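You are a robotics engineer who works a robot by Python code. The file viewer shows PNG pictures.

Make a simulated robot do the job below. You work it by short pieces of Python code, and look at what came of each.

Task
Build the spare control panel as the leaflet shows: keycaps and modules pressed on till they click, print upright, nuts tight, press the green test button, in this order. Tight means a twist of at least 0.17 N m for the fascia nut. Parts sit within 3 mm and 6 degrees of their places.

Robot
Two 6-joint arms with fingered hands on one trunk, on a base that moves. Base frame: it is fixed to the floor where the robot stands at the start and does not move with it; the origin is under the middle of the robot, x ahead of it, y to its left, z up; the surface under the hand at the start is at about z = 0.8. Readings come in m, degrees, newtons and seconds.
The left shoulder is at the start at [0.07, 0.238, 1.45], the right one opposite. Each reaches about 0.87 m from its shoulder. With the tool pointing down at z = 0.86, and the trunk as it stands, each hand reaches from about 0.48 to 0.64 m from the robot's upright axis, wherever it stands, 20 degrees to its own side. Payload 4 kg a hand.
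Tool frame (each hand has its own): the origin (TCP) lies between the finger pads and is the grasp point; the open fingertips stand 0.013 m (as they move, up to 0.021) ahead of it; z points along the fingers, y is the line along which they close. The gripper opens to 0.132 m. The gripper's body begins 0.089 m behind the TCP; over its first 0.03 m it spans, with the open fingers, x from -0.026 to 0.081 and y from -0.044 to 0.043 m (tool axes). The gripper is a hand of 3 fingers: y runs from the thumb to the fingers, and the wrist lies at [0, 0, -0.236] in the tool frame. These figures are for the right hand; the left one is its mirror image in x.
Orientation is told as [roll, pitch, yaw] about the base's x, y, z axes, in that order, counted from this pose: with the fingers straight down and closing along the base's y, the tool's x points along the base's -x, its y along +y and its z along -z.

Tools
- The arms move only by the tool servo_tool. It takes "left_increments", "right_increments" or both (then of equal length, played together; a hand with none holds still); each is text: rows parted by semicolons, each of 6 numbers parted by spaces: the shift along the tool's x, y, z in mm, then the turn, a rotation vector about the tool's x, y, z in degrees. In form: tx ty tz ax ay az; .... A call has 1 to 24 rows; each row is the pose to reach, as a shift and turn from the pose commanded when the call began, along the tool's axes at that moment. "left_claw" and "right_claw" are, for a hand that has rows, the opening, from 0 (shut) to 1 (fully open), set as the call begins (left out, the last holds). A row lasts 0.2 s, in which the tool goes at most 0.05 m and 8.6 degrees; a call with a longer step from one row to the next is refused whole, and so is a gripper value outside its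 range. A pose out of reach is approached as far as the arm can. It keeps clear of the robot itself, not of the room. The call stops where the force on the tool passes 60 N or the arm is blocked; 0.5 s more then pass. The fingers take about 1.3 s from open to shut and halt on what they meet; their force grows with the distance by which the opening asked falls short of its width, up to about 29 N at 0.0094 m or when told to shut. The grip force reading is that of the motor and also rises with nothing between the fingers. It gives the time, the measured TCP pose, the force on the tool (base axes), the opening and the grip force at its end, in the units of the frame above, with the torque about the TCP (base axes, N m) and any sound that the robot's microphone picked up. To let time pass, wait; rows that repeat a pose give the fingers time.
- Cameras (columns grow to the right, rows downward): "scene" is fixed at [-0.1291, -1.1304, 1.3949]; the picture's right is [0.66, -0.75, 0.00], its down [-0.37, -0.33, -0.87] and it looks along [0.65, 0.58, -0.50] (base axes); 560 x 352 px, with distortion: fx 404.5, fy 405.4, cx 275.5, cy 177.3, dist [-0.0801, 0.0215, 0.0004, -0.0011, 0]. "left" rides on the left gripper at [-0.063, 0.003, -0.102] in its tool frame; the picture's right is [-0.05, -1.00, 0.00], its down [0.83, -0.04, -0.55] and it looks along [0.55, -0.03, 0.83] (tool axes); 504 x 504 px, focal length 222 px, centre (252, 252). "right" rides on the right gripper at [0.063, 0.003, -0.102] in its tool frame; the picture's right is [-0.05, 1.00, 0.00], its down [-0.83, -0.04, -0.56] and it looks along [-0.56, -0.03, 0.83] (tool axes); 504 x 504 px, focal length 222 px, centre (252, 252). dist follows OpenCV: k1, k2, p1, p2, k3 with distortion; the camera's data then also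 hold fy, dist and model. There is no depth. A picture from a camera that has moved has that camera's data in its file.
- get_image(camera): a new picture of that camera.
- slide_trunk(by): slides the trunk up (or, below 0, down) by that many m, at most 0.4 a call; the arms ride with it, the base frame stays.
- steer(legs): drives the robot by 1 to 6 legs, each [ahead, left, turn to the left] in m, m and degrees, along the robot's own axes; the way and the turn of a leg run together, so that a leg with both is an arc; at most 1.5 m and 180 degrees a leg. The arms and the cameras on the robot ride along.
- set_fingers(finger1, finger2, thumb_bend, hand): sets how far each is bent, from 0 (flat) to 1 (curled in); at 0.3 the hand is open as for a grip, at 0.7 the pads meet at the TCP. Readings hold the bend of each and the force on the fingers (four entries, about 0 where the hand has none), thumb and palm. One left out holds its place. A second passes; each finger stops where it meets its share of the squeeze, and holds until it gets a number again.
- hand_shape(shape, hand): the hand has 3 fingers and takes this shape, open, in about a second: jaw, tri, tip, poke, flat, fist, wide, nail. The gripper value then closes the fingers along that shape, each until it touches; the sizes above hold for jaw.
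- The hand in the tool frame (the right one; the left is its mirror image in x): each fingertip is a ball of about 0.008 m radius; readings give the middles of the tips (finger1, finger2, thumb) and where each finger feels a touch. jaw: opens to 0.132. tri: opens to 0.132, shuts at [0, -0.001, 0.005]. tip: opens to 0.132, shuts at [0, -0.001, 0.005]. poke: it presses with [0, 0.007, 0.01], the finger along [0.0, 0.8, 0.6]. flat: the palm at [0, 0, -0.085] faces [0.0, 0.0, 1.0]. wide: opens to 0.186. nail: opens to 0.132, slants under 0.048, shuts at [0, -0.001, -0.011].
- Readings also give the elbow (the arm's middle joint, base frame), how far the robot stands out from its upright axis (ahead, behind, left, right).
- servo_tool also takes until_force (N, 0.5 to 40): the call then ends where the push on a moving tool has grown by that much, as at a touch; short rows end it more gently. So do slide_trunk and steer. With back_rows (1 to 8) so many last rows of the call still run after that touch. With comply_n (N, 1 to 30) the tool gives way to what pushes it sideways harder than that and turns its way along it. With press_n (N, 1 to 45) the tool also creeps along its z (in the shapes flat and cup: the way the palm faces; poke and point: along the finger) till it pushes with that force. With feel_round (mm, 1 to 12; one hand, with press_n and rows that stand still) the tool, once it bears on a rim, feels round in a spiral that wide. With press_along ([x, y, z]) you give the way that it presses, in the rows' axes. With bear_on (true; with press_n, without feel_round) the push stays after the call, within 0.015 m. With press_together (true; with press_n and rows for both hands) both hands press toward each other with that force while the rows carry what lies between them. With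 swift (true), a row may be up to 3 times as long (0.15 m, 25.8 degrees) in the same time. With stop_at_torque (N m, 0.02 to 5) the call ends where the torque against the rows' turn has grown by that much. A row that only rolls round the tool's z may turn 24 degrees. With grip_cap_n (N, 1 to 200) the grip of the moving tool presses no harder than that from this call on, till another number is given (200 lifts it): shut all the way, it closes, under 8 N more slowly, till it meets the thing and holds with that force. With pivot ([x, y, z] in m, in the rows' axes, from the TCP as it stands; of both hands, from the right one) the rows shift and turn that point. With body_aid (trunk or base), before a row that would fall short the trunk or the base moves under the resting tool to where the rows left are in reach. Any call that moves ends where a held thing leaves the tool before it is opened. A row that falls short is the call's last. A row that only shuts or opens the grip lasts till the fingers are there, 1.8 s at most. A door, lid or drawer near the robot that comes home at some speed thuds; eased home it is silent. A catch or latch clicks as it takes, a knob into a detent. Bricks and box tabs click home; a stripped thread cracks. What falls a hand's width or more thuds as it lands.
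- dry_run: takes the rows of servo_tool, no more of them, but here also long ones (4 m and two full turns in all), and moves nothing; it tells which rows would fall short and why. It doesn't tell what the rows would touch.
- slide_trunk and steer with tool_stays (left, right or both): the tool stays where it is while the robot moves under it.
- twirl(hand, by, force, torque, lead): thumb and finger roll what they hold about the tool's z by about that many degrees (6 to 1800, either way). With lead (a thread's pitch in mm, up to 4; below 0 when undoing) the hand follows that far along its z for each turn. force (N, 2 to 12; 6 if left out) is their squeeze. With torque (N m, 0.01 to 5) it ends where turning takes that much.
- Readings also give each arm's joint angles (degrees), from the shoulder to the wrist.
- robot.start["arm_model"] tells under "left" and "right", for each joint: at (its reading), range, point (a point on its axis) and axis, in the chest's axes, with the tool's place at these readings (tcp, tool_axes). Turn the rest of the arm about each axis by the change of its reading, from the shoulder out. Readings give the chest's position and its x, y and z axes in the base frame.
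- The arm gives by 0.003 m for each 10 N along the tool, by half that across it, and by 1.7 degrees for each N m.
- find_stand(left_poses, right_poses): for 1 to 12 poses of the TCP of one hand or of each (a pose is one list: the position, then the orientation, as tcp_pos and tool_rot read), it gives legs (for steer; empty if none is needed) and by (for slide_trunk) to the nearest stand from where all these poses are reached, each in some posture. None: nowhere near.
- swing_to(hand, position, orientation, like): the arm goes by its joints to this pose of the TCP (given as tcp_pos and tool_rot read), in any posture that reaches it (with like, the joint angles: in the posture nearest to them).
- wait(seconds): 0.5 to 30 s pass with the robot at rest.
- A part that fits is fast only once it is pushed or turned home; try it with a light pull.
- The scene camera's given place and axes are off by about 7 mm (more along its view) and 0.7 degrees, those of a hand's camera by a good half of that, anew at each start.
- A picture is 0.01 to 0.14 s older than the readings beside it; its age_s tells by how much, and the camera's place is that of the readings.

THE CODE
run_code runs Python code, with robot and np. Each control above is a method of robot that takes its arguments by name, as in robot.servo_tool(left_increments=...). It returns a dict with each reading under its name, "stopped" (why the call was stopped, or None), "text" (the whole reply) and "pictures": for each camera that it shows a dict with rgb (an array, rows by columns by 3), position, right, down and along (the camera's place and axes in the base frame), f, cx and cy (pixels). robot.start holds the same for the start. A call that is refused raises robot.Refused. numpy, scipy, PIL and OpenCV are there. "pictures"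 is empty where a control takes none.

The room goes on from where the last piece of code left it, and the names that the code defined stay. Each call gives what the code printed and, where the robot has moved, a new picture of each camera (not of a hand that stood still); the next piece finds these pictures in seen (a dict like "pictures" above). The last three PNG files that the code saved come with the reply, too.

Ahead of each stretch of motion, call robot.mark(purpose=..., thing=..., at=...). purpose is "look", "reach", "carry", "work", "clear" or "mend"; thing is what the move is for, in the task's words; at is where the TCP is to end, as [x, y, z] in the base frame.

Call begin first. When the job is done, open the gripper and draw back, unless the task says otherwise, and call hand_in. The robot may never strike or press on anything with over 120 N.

Request:
begin()

```text
The code runs in /workdir/runs/start0.
t: 0.0
left_tcp_pos: [0.4745, 0.2092, 0.9868]
left_tool_rot: [0.0, 0.1, 0.0]
left_ft_force: [0.3, 0.3, -0.7]
left_wrist_torque: [0.02, -0.03, 0.01]
left_grip_width: 0.1323
left_finger_force: 0.0
left_shape: jaw
left_bend: [0.3, 0.3, 0.3]
left_finger forces: [0.0, 0.0, 0.0, 0.1, 0.0, 0.0]
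left_fingertips: [[-0.0125, 0.0735, 0.0054], [0.0121, 0.0747, 0.0052], [0.0003, -0.0758, 0.004]]
left_joint angles: [11.9, -5.3, 0.0, 98.1, -5.5, -109.9, 89.2]
left_elbow: [0.1687, 0.2073, 1.1444]
right_tcp_pos: [0.4001, -0.2023, 1.0006]
right_tool_rot: [0.0, 0.0, -0.1]
right_ft_force: [-0.4, -0.9, 0.2]
right_wrist_torque: [-0.02, -0.02, -0.02]
right_grip_width: 0.1319
right_finger_force: 0.1
right_shape: jaw
right_bend: [0.3, 0.3, 0.3]
right_finger forces: [0.1, 0.0, 0.1, 0.0, 0.0, 0.0]
right_fingertips: [[0.0123, 0.0741, 0.005], [-0.0123, 0.0744, 0.0054], [-0.0001, -0.0751, 0.0047]]
right_joint angles: [0.0, -9.5, 0.0, 115.1, -10.4, -114.6, -94.4]
right_elbow: [0.0972, -0.1826, 1.1323]
trunk travel left (down, up): [-0.895, 0.045]
robot x, y, heading: [-0.0002, -0.0013, -0.1]
stands out: [0.561, 0.265, 0.297, 0.301]
chest position: [0.0015, 0.0008, 1.449]
chest axes: [[1.0, 0.0, -0.002], [0.0, 1.0, -0.0001], [0.002, 0.0001, 1.0]]
at 0 s; pictures: scene, right, left
```

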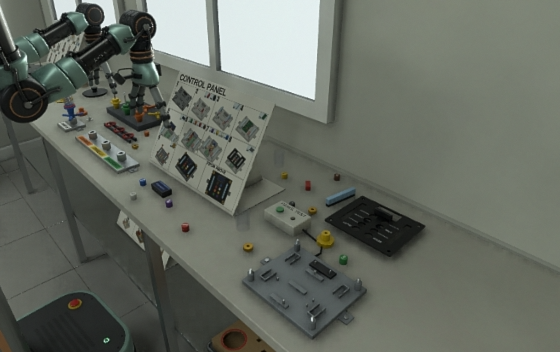

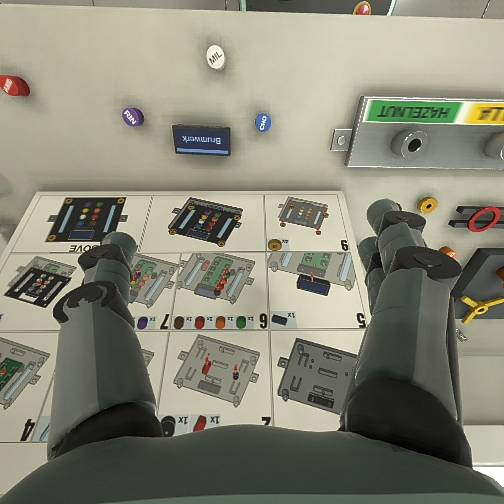

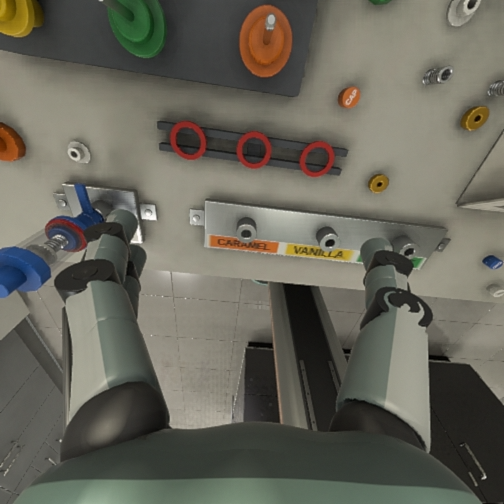

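```python
import cv2, numpy as np, json
from PIL import Image
print(robot.start.keys())
for k,v in robot.start['pictures'].items():
    print(k,{kk:vv for kk,vv in v.items() if kk!='rgb'})
print(robot.start['arm_model'])
P=robot.start['pictures']
def save(name,img,s=1,rot=False):
    if rot: img=img[::-1,::-1]
    im=Image.fromarray(np.ascontiguousarray(img))
    if s!=1: im=im.resize((int(im.width*s),int(im.height*s)),Image.LANCZOS)
    im.save(name)
save('scene0.png',P['scene']['rgb'],3)
save('right0.png',P['right']['rgb'],3,True)
save('left0.png',P['left']['rgb'],3)
```

```text
dict_keys(['stopped', 'text', 't', 'left_tcp_pos', 'left_tool_rot', 'left_ft_force', 'left_wrist_torque', 'left_grip_width', 'left_finger_force', 'left_shape', 'left_bend', 'left_finger forces', 'left_fingertips', 'left_joint angles', 'left_elbow', 'right_tcp_pos', 'right_tool_rot', 'right_ft_force', 'right_wrist_torque', 'right_grip_width', 'right_finger_force', 'right_shape', 'right_bend', 'right_finger forces', 'right_fingertips', 'right_joint angles', 'right_elbow', 'trunk travel left (down, up)', 'robot x, y, heading', 'stands out', 'chest position', 'chest axes', 'pictures', 'arm_model'])
scene {'position': array([-0.1291, -1.1304,  1.3949]), 'right': array([ 0.6639, -0.7478,  0.    ]), 'down': array([-0.3723, -0.3305, -0.8673]), 'along': array([ 0.6485,  0.5758, -0.4978]), 'f': 404.5, 'cx': 275.5, 'cy': 177.3, 'fy': 405.4, 'dist': array([-0.0801,  0.0215,  0.0004, -0.0011,  0.    ]), 'model': 'radial', 'age_s': 0.068}
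right {'position': array([ 0.3384, -0.197 ,  1.1039]), 'right': array([ 0.0513,  0.9987, -0.0015]), 'down': array([ 0.8317, -0.0419,  0.5535]), 'along': array([ 0.5527, -0.0295, -0.8329]), 'f': 221.5, 'cx': 252.0, 'cy': 252.0, 'age_s': 0.036}
left {'position': array([0.5349, 0.2117, 1.0869]), 'right': array([ 0.0514, -0.9986,  0.0012]), 'down': array([-0.8292, -0.042 ,  0.5574]), 'along': array([-0.5566, -0.0296, -0.8302]), 'f': 221.5, 'cx': 252.0, 'cy': 252.0, 'age_s': 0.034}
{'left': {'at': [11.9, -5.32, 0.0, 98.05, -5.53, -109.86, 89.21], 'range': [[-66.0, 170.0], [-23.0, 147.0], [0.0, 0.0], [2.0, 144.0], [-164.0, 164.0], [-115.0, 115.0], [-172.0, 172.0]], 'point': [[0.0671, 0.1678, 0.0006], [0.0671, 0.2376, 0.0006], [0.087, 0.2287, -0.0931], [0.1628, 0.2079, -0.3054], [0.2679, 0.2065, -0.2988], [0.4694, 0.2092, -0.2253], [0.4696, 0.2092, -0.2803]], 'axis': [[0.0, -1.0, -0.0001], [0.9781, 0.0, 0.2081], [0.0, 0.0, 0.0], [-0.0193, -0.9957, 0.0906], [-0.9395, -0.013, -0.3424], [0.0138, -0.9999, -0.0001], [-0.0029, -0.0001, 1.0]], 'slides': [False, False, False, False, False, False, False], 'tcp': [0.4701, 0.2093, -0.4617], 'tool_axes': [[-1.0, 0.0, -0.0029], [0.0, 1.0, 0.0001], [0.0029, 0.0001, -1.0]]}, 'right': {'at': [-0.03, -9.47, 0.0, 115.1, -10.43, -114.64, -94.4], 'range': [[-66.0, 170.0], [-23.0, 147.0], [0.0, 0.0], [2.0, 144.0], [-164.0, 164.0], [-115.0, 115.0], [-172.0, 172.0]], 'point': [[0.0671, -0.168, 0.0006], [0.0671, -0.2378, 0.0006], [0.0673, -0.2219, -0.0943], [0.0975, -0.185, -0.3156], [0.2016, -0.1876, -0.2999], [0.3957, -0.2026, -0.2099], [0.3959, -0.2026, -0.2649]], 'axis': [[0.0, -1.0, -0.0001], [-1.0, 0.0, -0.0015], [0.0, 0.0, 0.0], [0.0002, -0.9864, -0.1646], [0.905, -0.0698, 0.4197], [-0.0767, -0.9971, -0.0004], [0.003, 0.0001, -1.0]], 'slides':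 [False, False, False, False, False, False, False], 'tcp': [0.3964, -0.2025, -0.4462], 'tool_axes': [[-1.0, 0.0, -0.003], [0.0, 1.0, 0.0001], [0.003, 0.0001, -1.0]]}}
at 0 s; pictures: scene0.png, right0.png, left0.png
```

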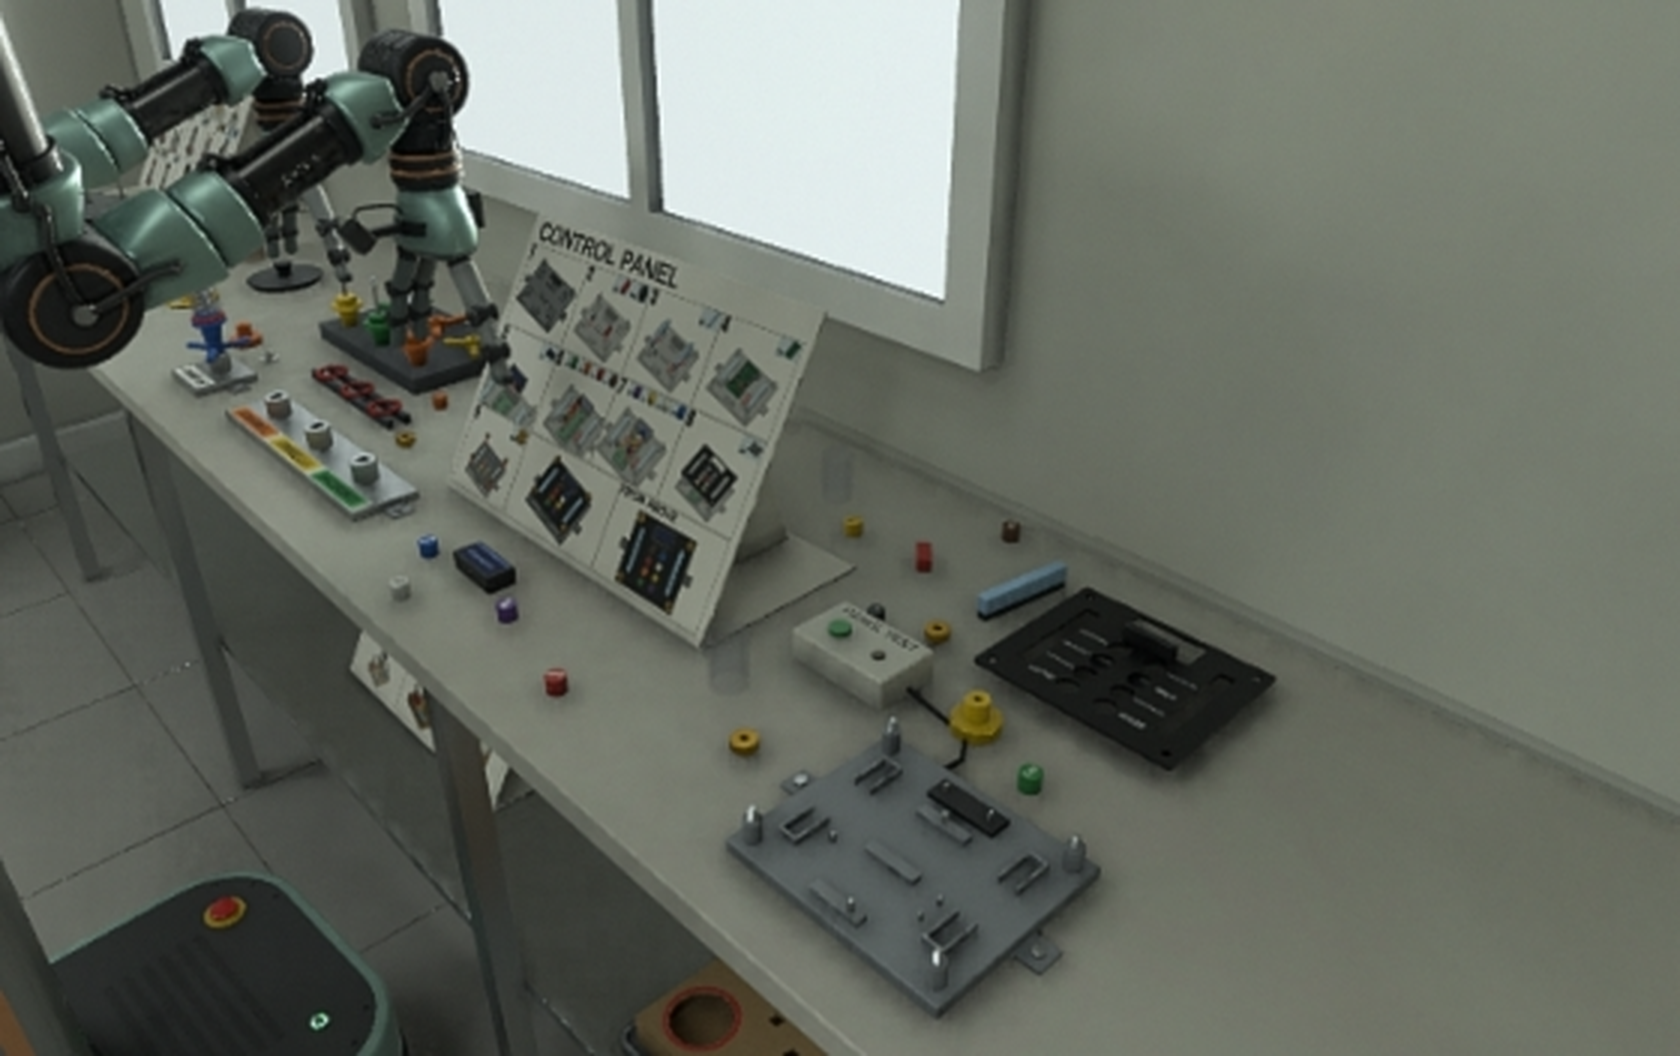

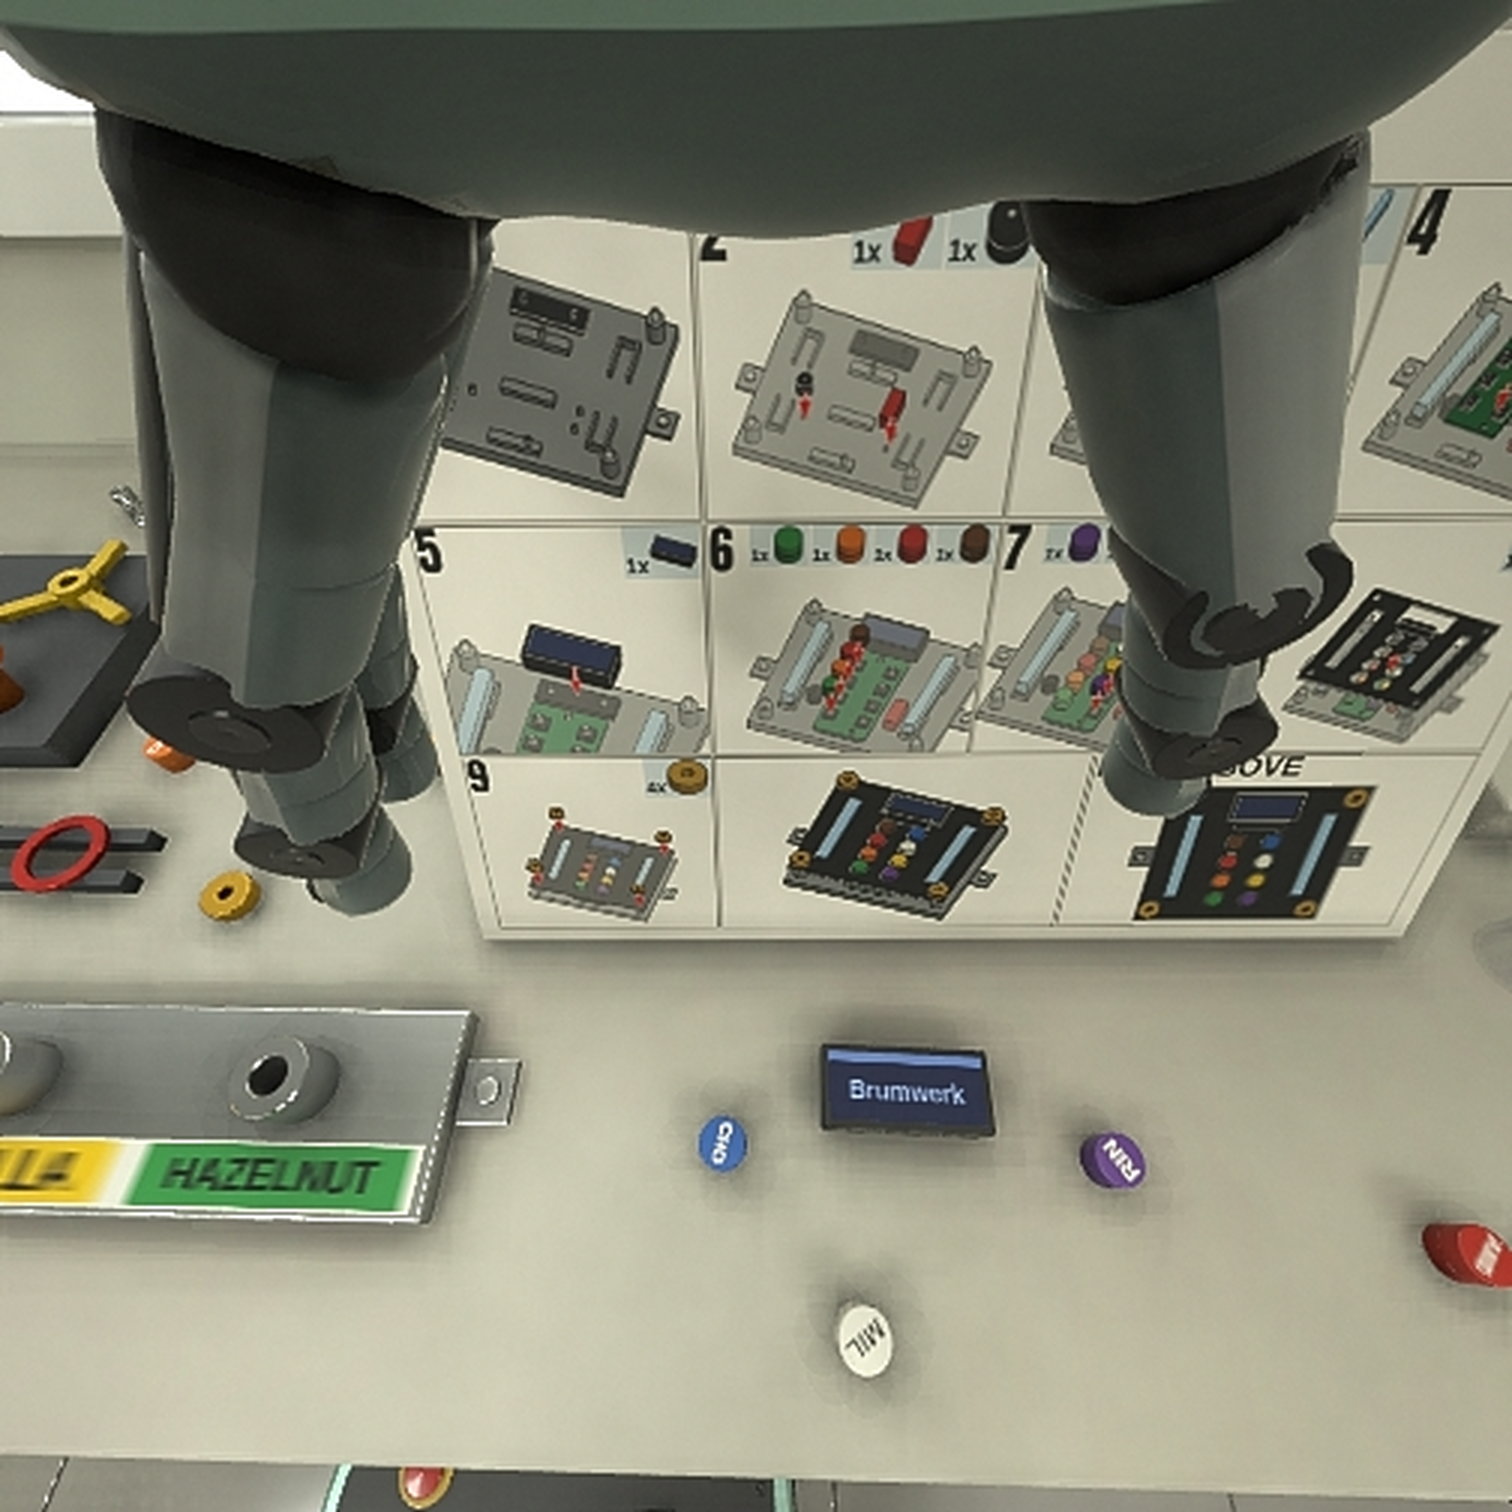

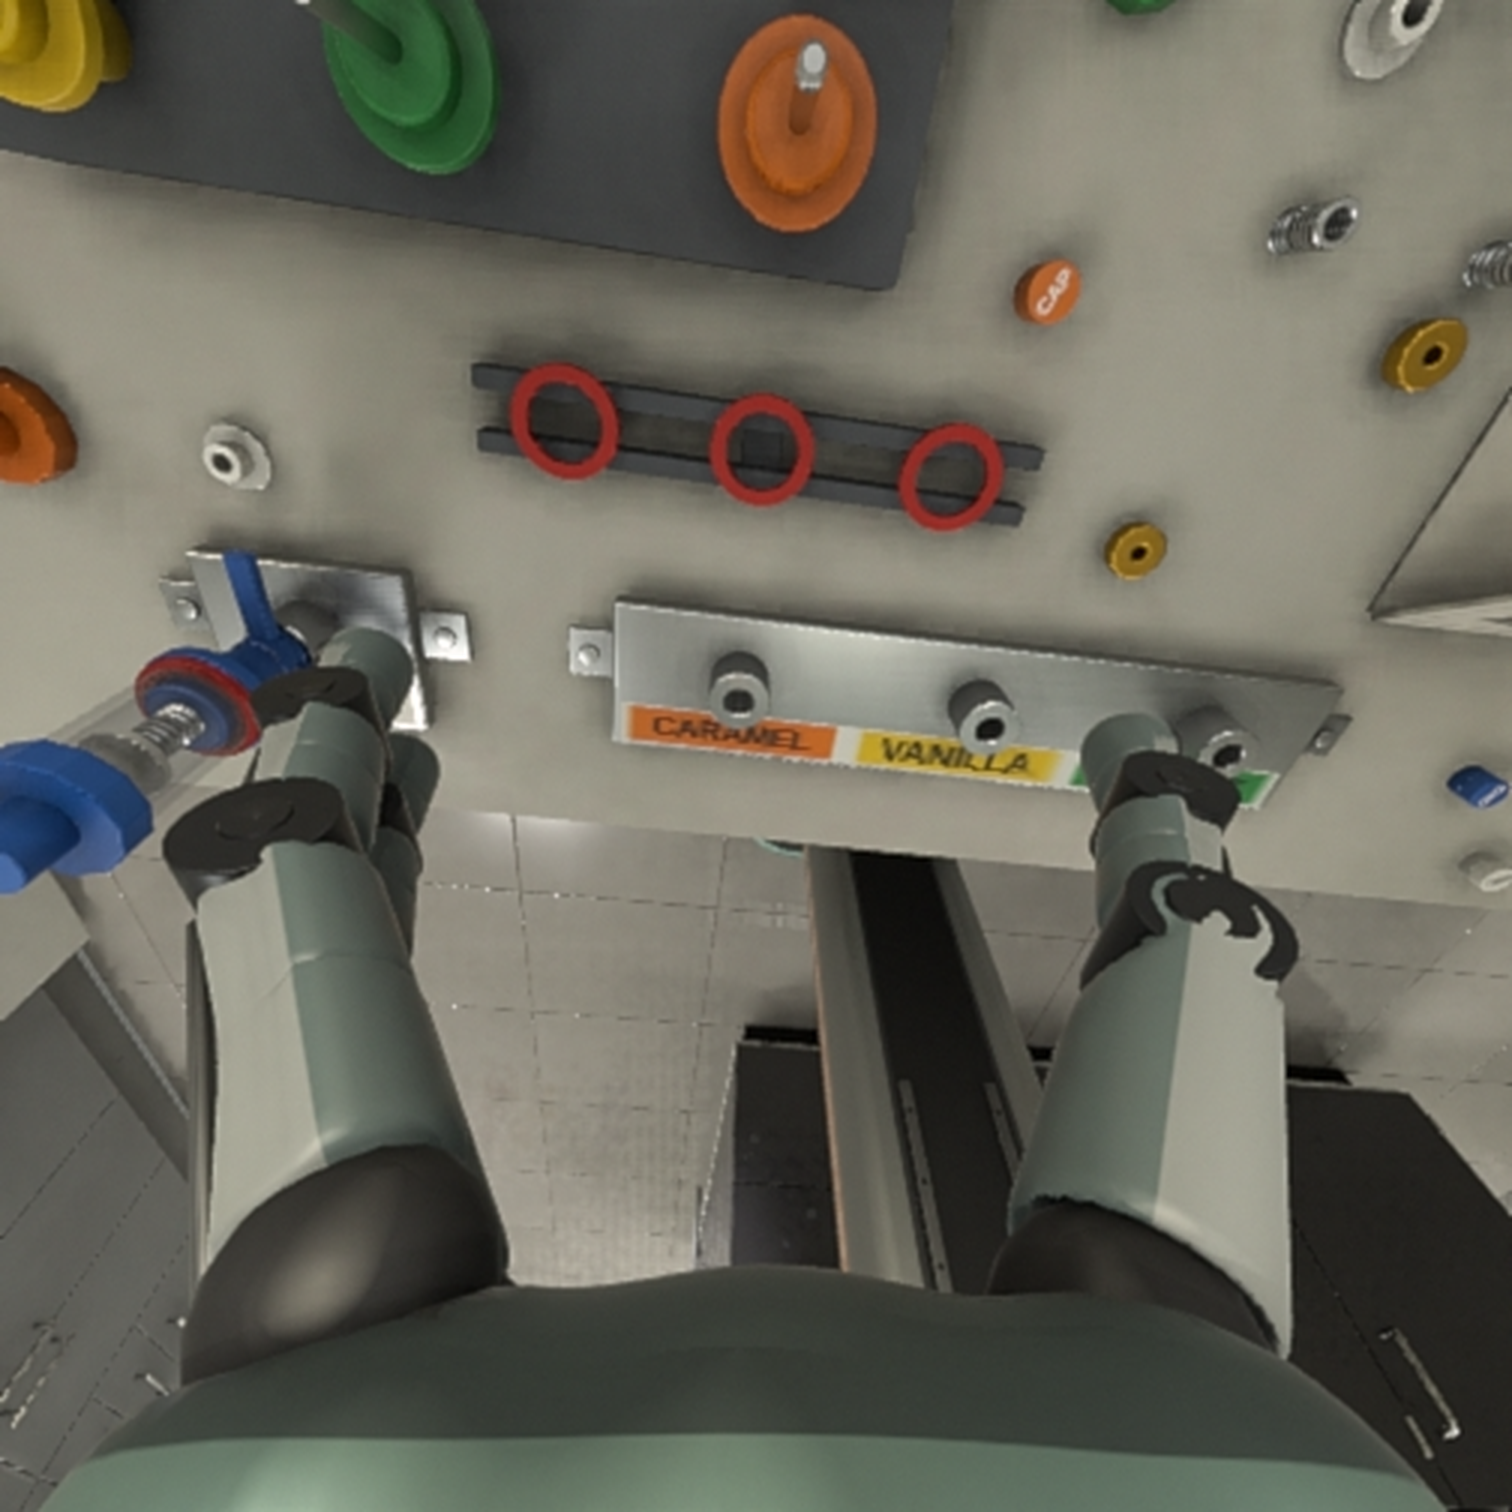

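```python
from scipy.spatial.transform import Rotation as Rot
R0=np.diag([-1.,1,-1])
def rpy2R(rpy): return Rot.from_euler('xyz',rpy,degrees=True).as_matrix()@R0
def R2rpy(R): return Rot.from_matrix(R@R0.T).as_euler('xyz',degrees=True)
def ray(c,u,v):
    if 'dist' in c and c.get('dist') is not None:
        K=np.array([[c['f'],0,c['cx']],[0,c.get('fy',c['f']),c['cy']],[0,0,1]])
        x,y=cv2.undistortPoints(np.array([[[u,v]]],float),K,np.array(c['dist'],float))[0,0]
    else:
        x=(u-c['cx'])/c['f']; y=(v-c['cy'])/c['f']
    d=x*np.array(c['right'])+y*np.array(c['down'])+np.array(c['along'])
    return np.array(c['position']),d/np.linalg.norm(d)
def bp(c,u,v,z):
    o,d=ray(c,u,v); return o+d*(z-o[2])/d[2]
def proj(c,p):
    p=np.atleast_2d(p)-np.array(c['position'])
    q=np.stack([p@c['right'],p@c['down'],p@c['along']],1)
    x=q[:,0]/q[:,2]; y=q[:,1]/q[:,2]
    if 'dist' in c and c.get('dist') is not None:
        k1,k2,p1,p2,k3=c['dist']; r2=x*x+y*y; k=1+k1*r2+k2*r2**2+k3*r2**3
        x,y=x*k+2*p1*x*y+p2*(r2+2*x*x), y*k+p1*(r2+2*y*y)+2*p2*x*y
    return np.stack([c['cx']+c['f']*x,c['cy']+c.get('fy',c['f'])*y],1)
def tri(rays):
    A=np.zeros((3,3));b=np.zeros(3)
    for o,d in rays:
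        M=np.eye(3)-np.outer(d,d);A+=M;b+=M@o
    p=np.linalg.solve(A,b)
    return p,[round(float(np.linalg.norm(np.cross(p-o,d)))*1000,1) for o,d in rays]
np.set_printoptions(precision=4,suppress=True,linewidth=160)
S=P['scene'];Rr=P['right'];L=P['left']
pts={'blue':(428,542),'white':(400,583),'purple':(507,605),'red':(555,677),'green':(1030,772),'yellow':(853,523),'brown':(1010,526),'orange':(440,397),'nutA':(744,738),'nutB':(937,629),'nutC':(405,437),'redmod':(923,548),'buzzer':(876,610),'bar_a':(983,600),'bar_b':(1063,568),'disp':(485,560),'post1':(752,825),'post2':(892,735),'post3':(1074,852),'post4':(938,965),'fas1':(977,660),'fas2':(1088,590),'fas3':(1277,678),'fas4':(1170,766),'btn':(840,627),'yellowthing':(977,715),'cup1':(729,680),'cup2':(837,490)}
for k,(u,v) in pts.items(): print(k,bp(S,u/3,v/3,0.81))
print('leaflet bottom',bp(S,450/3,487/3,0.8),bp(S,702/3,646/3,0.8),bp(S,855/3,567/3,0.8))
print('edge',bp(S,90/3,375/3,0.8),bp(S,880/3,1050/3,0.8),'back',bp(S,820/3,425/3,0.8),bp(S,1670/3,830/3,0.8))
def r3(u,v): return (504-u/3,504-v/3)
for k,(u,v) in {'blue':(722,1143),'white':(866,1340),'purple':(1118,1160),'red':(1490,1257),'nutC':(226,893)}.items():
    print(k,tri([ray(Rr,*r3(u,v)),ray(S,pts[k][0]/3,pts[k][1]/3)]))
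print('nutC',tri([ray(Rr,*r3(226,893)),ray(L,1138/3,553/3)]))
for k,(u,v) in {'orange':(1053,292),'nutD':(1432,355),'nutC':(1138,553)}.items(): print(k,bp(L,u/3,v/3,0.81))
def crop(name,img,box,s,rot=False):
    x0,y0,x1,y1=box
    im=img[y0:y1,x0:x1]
    save(name,im,s,rot)
crop('a.png',S['rgb'],(230,140,440,345),7)
crop('b.png',S['rgb'],(140,60,290,225),9)
crop('c.png',Rr['rgb'],(0,185,370,445),4.5,True)
```

```text
blue [ 0.364  -0.1802  0.81  ]
white [ 0.3057 -0.2256  0.81  ]
purple [ 0.3497 -0.3291  0.81  ]
red [ 0.3129 -0.4459  0.81  ]
green [ 0.4703 -0.7951  0.81  ]
yellow [ 0.6632 -0.4617  0.81  ]
brown [ 0.7608 -0.5805  0.81  ]
orange [0.5671 0.1144 0.81  ]
nutA [ 0.3605 -0.6131  0.81  ]
nutB [ 0.5715 -0.6341  0.81  ]
nutC [0.4772 0.0462 0.81  ]
redmod [ 0.6707 -0.5425  0.81  ]
buzzer [ 0.5595 -0.5766  0.81  ]
bar_a [ 0.6345 -0.6374  0.81  ]
bar_b [ 0.728  -0.6616  0.81  ]
disp [ 0.3814 -0.2499  0.81  ]
post1 [ 0.2985 -0.6826  0.81  ]
post2 [ 0.4368 -0.6938  0.81  ]
post3 [ 0.4223 -0.8621  0.81  ]
post4 [ 0.2871 -0.8507  0.81  ]
fas1 [ 0.5574 -0.6859  0.81  ]
fas2 [ 0.7106 -0.6988  0.81  ]
fas3 [ 0.6979 -0.8839  0.81  ]
fas4 [ 0.5433 -0.8691  0.81  ]
btn [ 0.519  -0.5703  0.81  ]
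yellowthing [ 0.4987 -0.7278  0.81  ]
cup1 [ 0.4036 -0.5532  0.81  ]
cup2 [ 0.7048 -0.4045  0.81  ]
leaflet bottom [ 0.4523 -0.0803  0.8   ] [ 0.431  -0.4921  0.8   ] [ 0.6143 -0.5061  0.8   ]
edge [0.3123 0.5586 0.8   ] [ 0.2237 -0.8581  0.8   ] back [ 0.8274 -0.2711  0.8   ] [ 0.727  -1.1728  0.8   ]
blue (array([ 0.3582, -0.1865,  0.8144]), [2.3, 2.3])
white (array([ 0.2997, -0.2326,  0.8155]), [2.4, 2.4])
purple (array([ 0.3448, -0.334 ,  0.8137]), [1.8, 1.8])
red (array([ 0.3085, -0.4519,  0.8152]), [0.5, 0.5])
nutC (array([0.47  , 0.0387, 0.8143]), [3.0, 3.0])
nutC (array([0.4641, 0.0456, 0.8103]), [5.6, 5.6])
orange [0.5452 0.1102 0.81  ]
nutD [ 0.534  -0.0307  0.81  ]
nutC [0.4591 0.0481 0.81  ]
at 0 s; pictures: a.png, b.png, c.png
```

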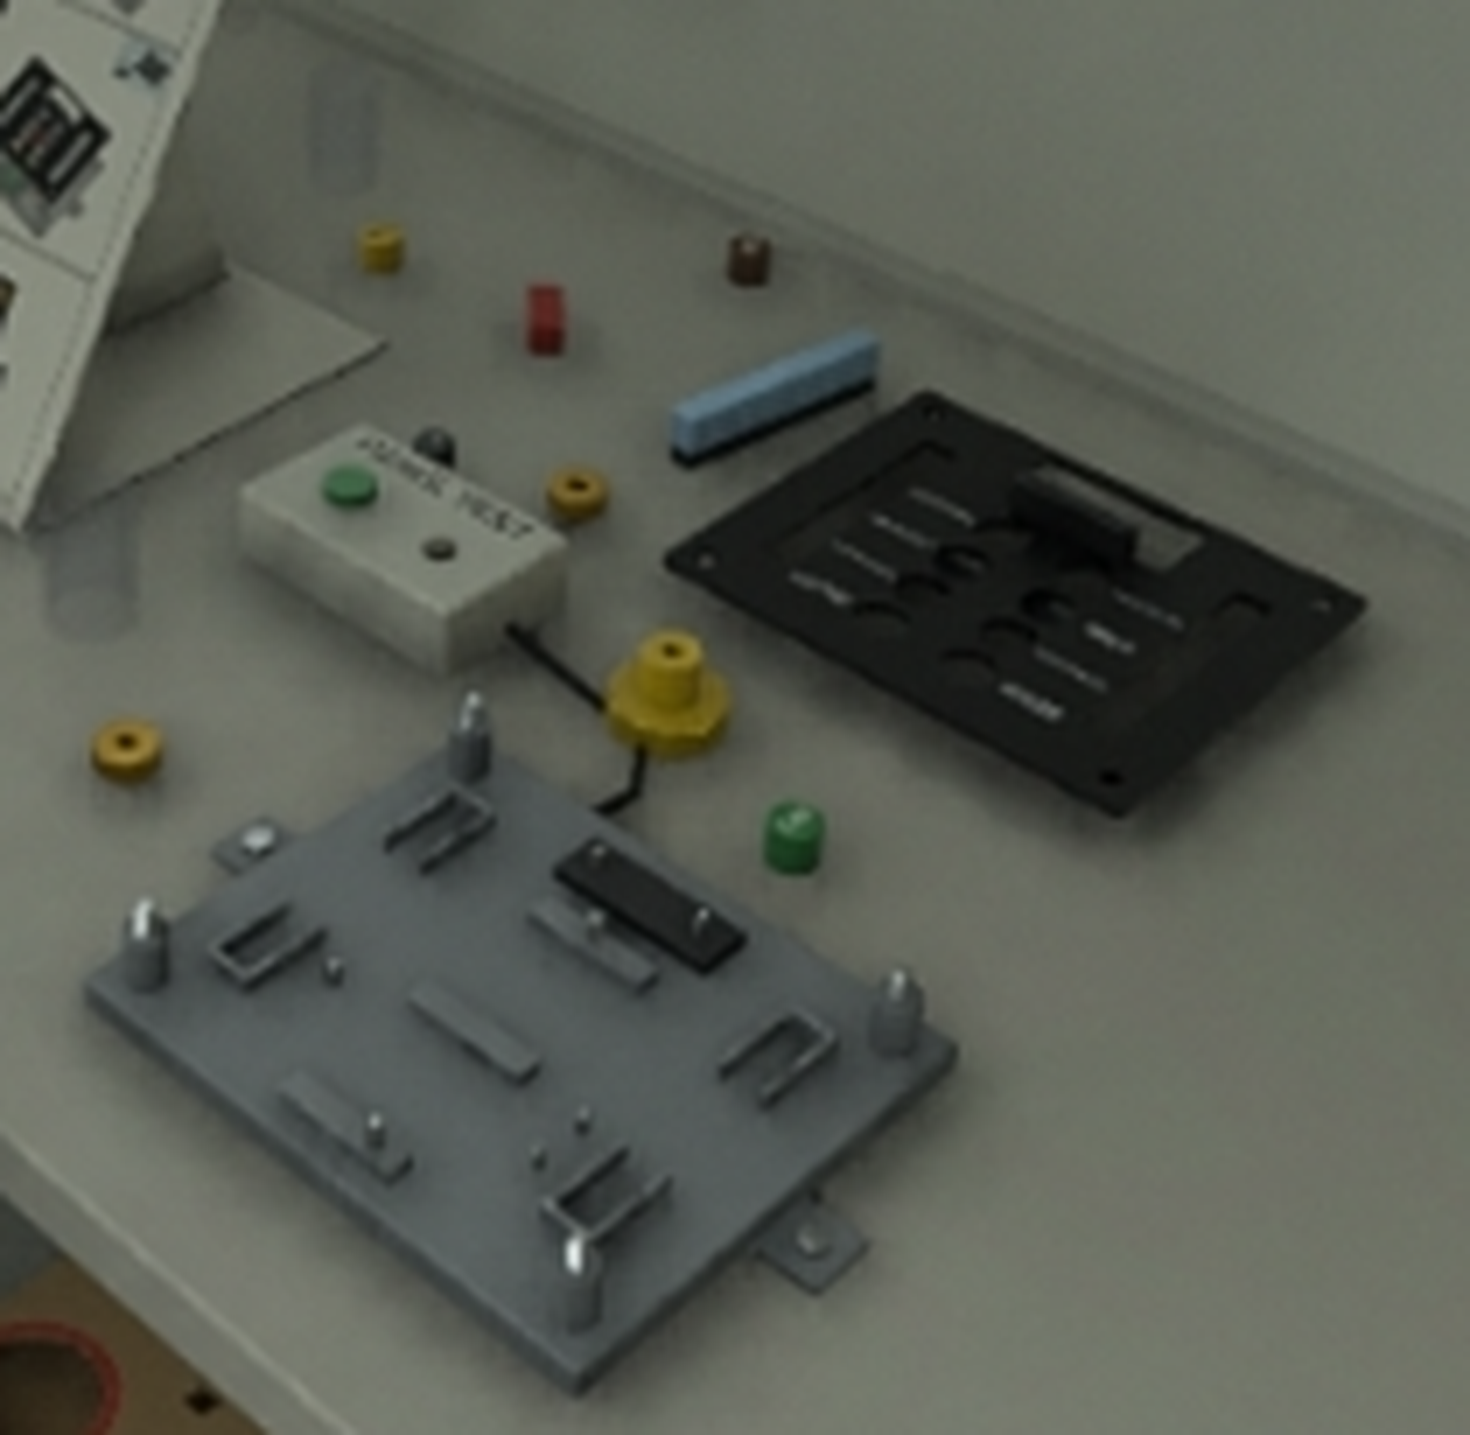

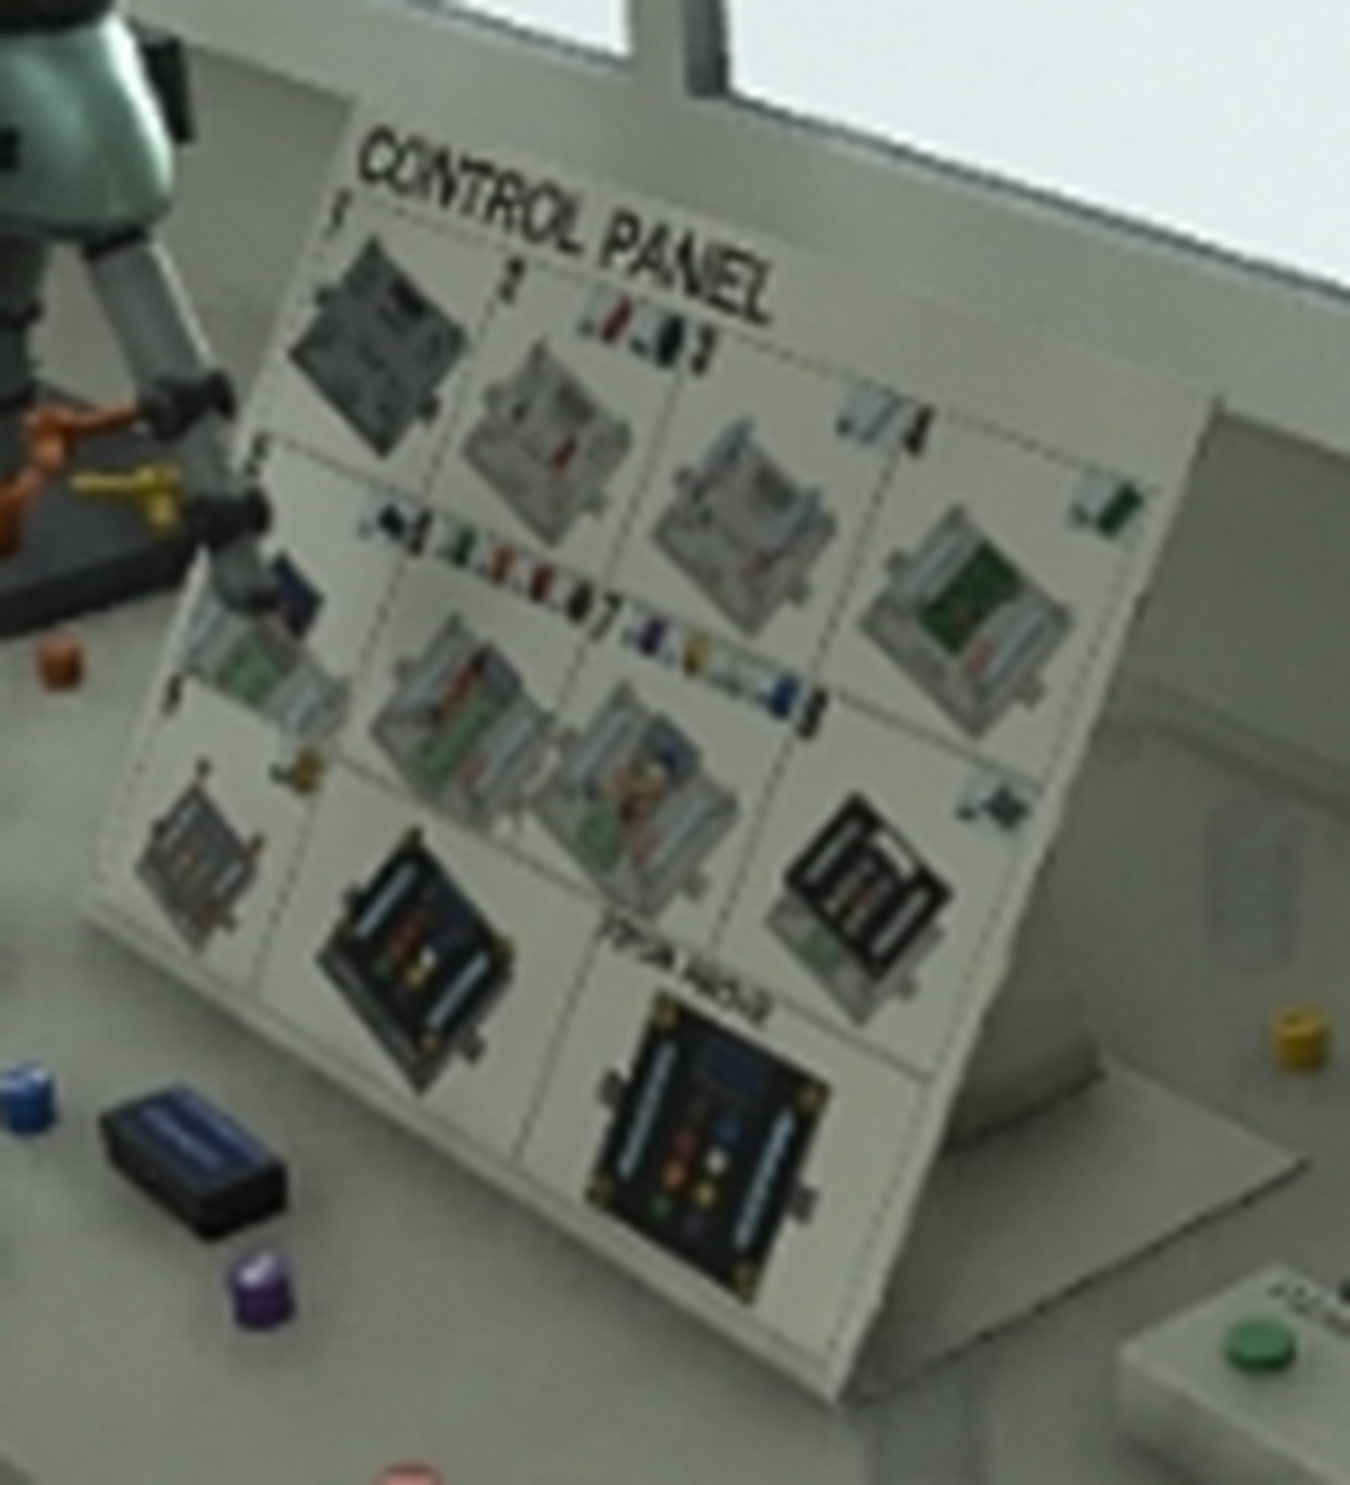

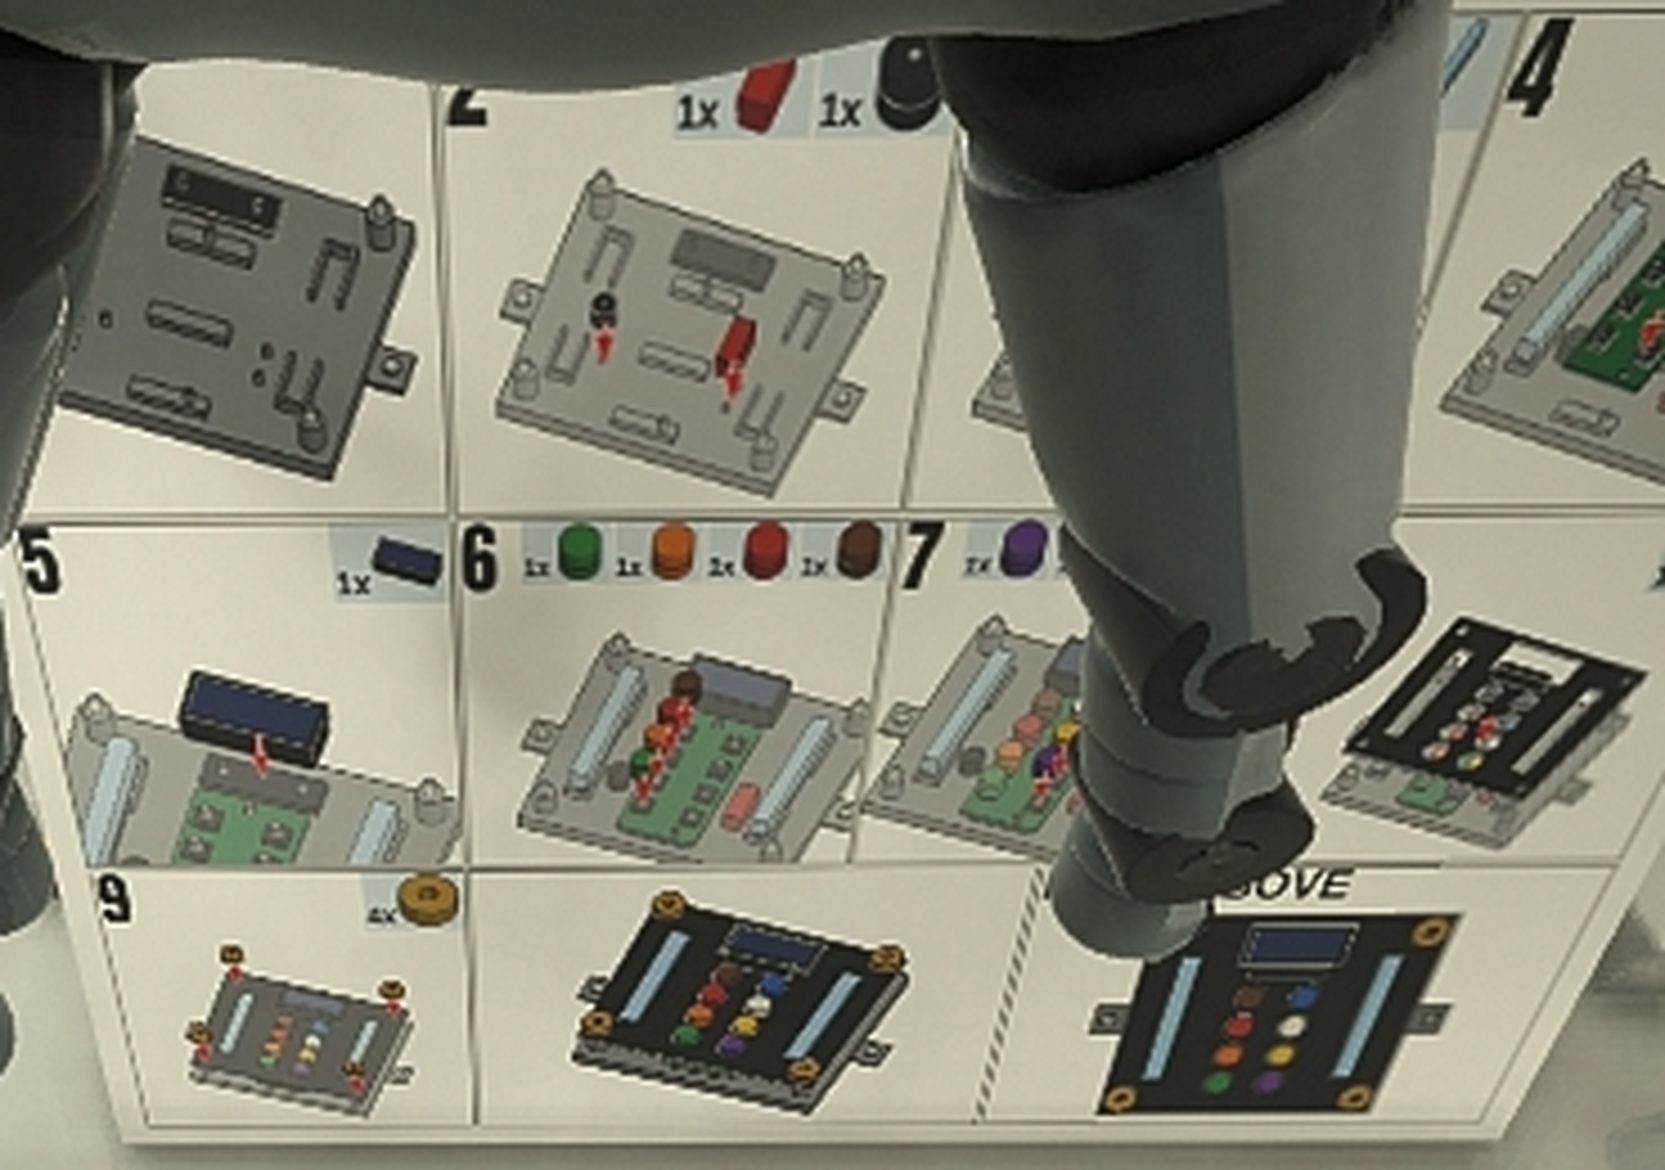

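```python
def c2r(u,v): return (370-u/4.5-0.5, 445-v/4.5-0.5)   # crop c -> right px
def b2s(u,v): return (140+u/9-0.5, 60+v/9-0.5)
for k,a,b in [('4',(1537,65),(918,428)),('6',(480,555),(415,535)),('7',(922,555),(607,615)),('9',(115,898),(175,695)),('nutBR',(1353,1097),(742,1283)),('nutTR',(1430,932),(810,1098)),('nutBL',(1120,1098),(600,1195))]:
    print(k,tri([ray(Rr,*c2r(*a)),ray(S,*b2s(*b))]))
for z in (1.04,1.06,1.08,1.1): print(z,bp(S,825/3,315/3,z),bp(S,540/3,212/3,z))
print('leg top',[bp(S,455/3,740/3,z) for z in (0.7,0.74,0.77)])
print('leg low',[bp(S,500/3,1050/3,z) for z in (0.0,0.2,0.3,0.4)])
print('leg2 foot',bp(S,245/3,785/3,0),bp(S,90/3,578/3,0))
print('estop',tri([ray(S,225/3,910/3),ray(Rr,*r3(425,1480))]))
for z in (0.2,0.25,0.3,0.35):
    print(z,[bp(S,u/3,v/3,z)[:2] for u,v in [(60,960),(200,880),(260,878),(310,915),(385,1010),(380,1050)]])
g=lambda im,gm:(255*(im/255.)**gm).astype(np.uint8)
crop('a.png',g(S['rgb'],0.6),(0,180,300,352),5)
crop('b.png',g(S['rgb'],0.7),(10,20,190,180),8)
crop('c.png',g(S['rgb'],0.7),(220,110,400,230),8)
```

```text
4 (array([ 0.56  , -0.4004,  1.0308]), [0.2, 0.2])
6 (array([ 0.5253, -0.1957,  0.9539]), [1.1, 1.1])
7 (array([ 0.5211, -0.2971,  0.9544]), [2.0, 2.0])
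9 (array([ 0.4858, -0.0958,  0.8801]), [3.1, 3.1])
nutBR (array([ 0.4323, -0.447 ,  0.82  ]), [0.1, 0.1])
nutTR (array([ 0.4608, -0.4486,  0.8692]), [0.3, 0.3])
nutBL (array([ 0.4362, -0.3786,  0.8191]), [0.3, 0.3])
1.04 [ 0.6106 -0.472   1.04  ] [ 0.6529 -0.0134  1.04  ]
1.06 [ 0.5689 -0.5091  1.06  ] [ 0.6088 -0.0763  1.06  ]
1.08 [ 0.5272 -0.5462  1.08  ] [ 0.5647 -0.1393  1.08  ]
1.1 [ 0.4856 -0.5833  1.1   ] [ 0.5207 -0.2022  1.1   ]
leg top [array([ 0.2779, -0.3259,  0.7   ]), array([ 0.2545, -0.3722,  0.74  ]), array([ 0.2369, -0.4069,  0.77  ])]
leg low [array([ 0.3577, -0.1137,  0.    ]), array([ 0.2879, -0.2595,  0.2   ]), array([ 0.253 , -0.3324,  0.3   ]), array([ 0.2181, -0.4053,  0.4   ])]
leg2 foot [0.3725 0.6515 0.    ] [0.4495 1.5702 0.    ]
estop (array([0.1495, 0.099 , 0.2757]), [0.2, 0.2])
0.2 [array([-0.015 ,  0.2559]), array([0.1695, 0.2586]), array([0.2274, 0.202 ]), array([0.2411, 0.0917]), array([ 0.2277, -0.1123]), array([ 0.1935, -0.1576])]
0.25 [array([-0.0198,  0.1979]), array([0.157 , 0.2005]), array([0.2124, 0.1463]), array([0.2256, 0.0405]), array([ 0.2128, -0.1549]), array([ 0.18  , -0.1983])]
0.3 [array([-0.0246,  0.1399]), array([0.1445, 0.1424]), array([0.1975, 0.0905]), array([ 0.2102, -0.0106]), array([ 0.1978, -0.1975]), array([ 0.1665, -0.239 ])]
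0.35 [array([-0.0293,  0.0818]), array([0.132 , 0.0843]), array([0.1826, 0.0347]), array([ 0.1947, -0.0617]), array([ 0.1829, -0.2401]), array([ 0.153 , -0.2797])]
at 0 s; pictures: a.png, b.png, c.png
```

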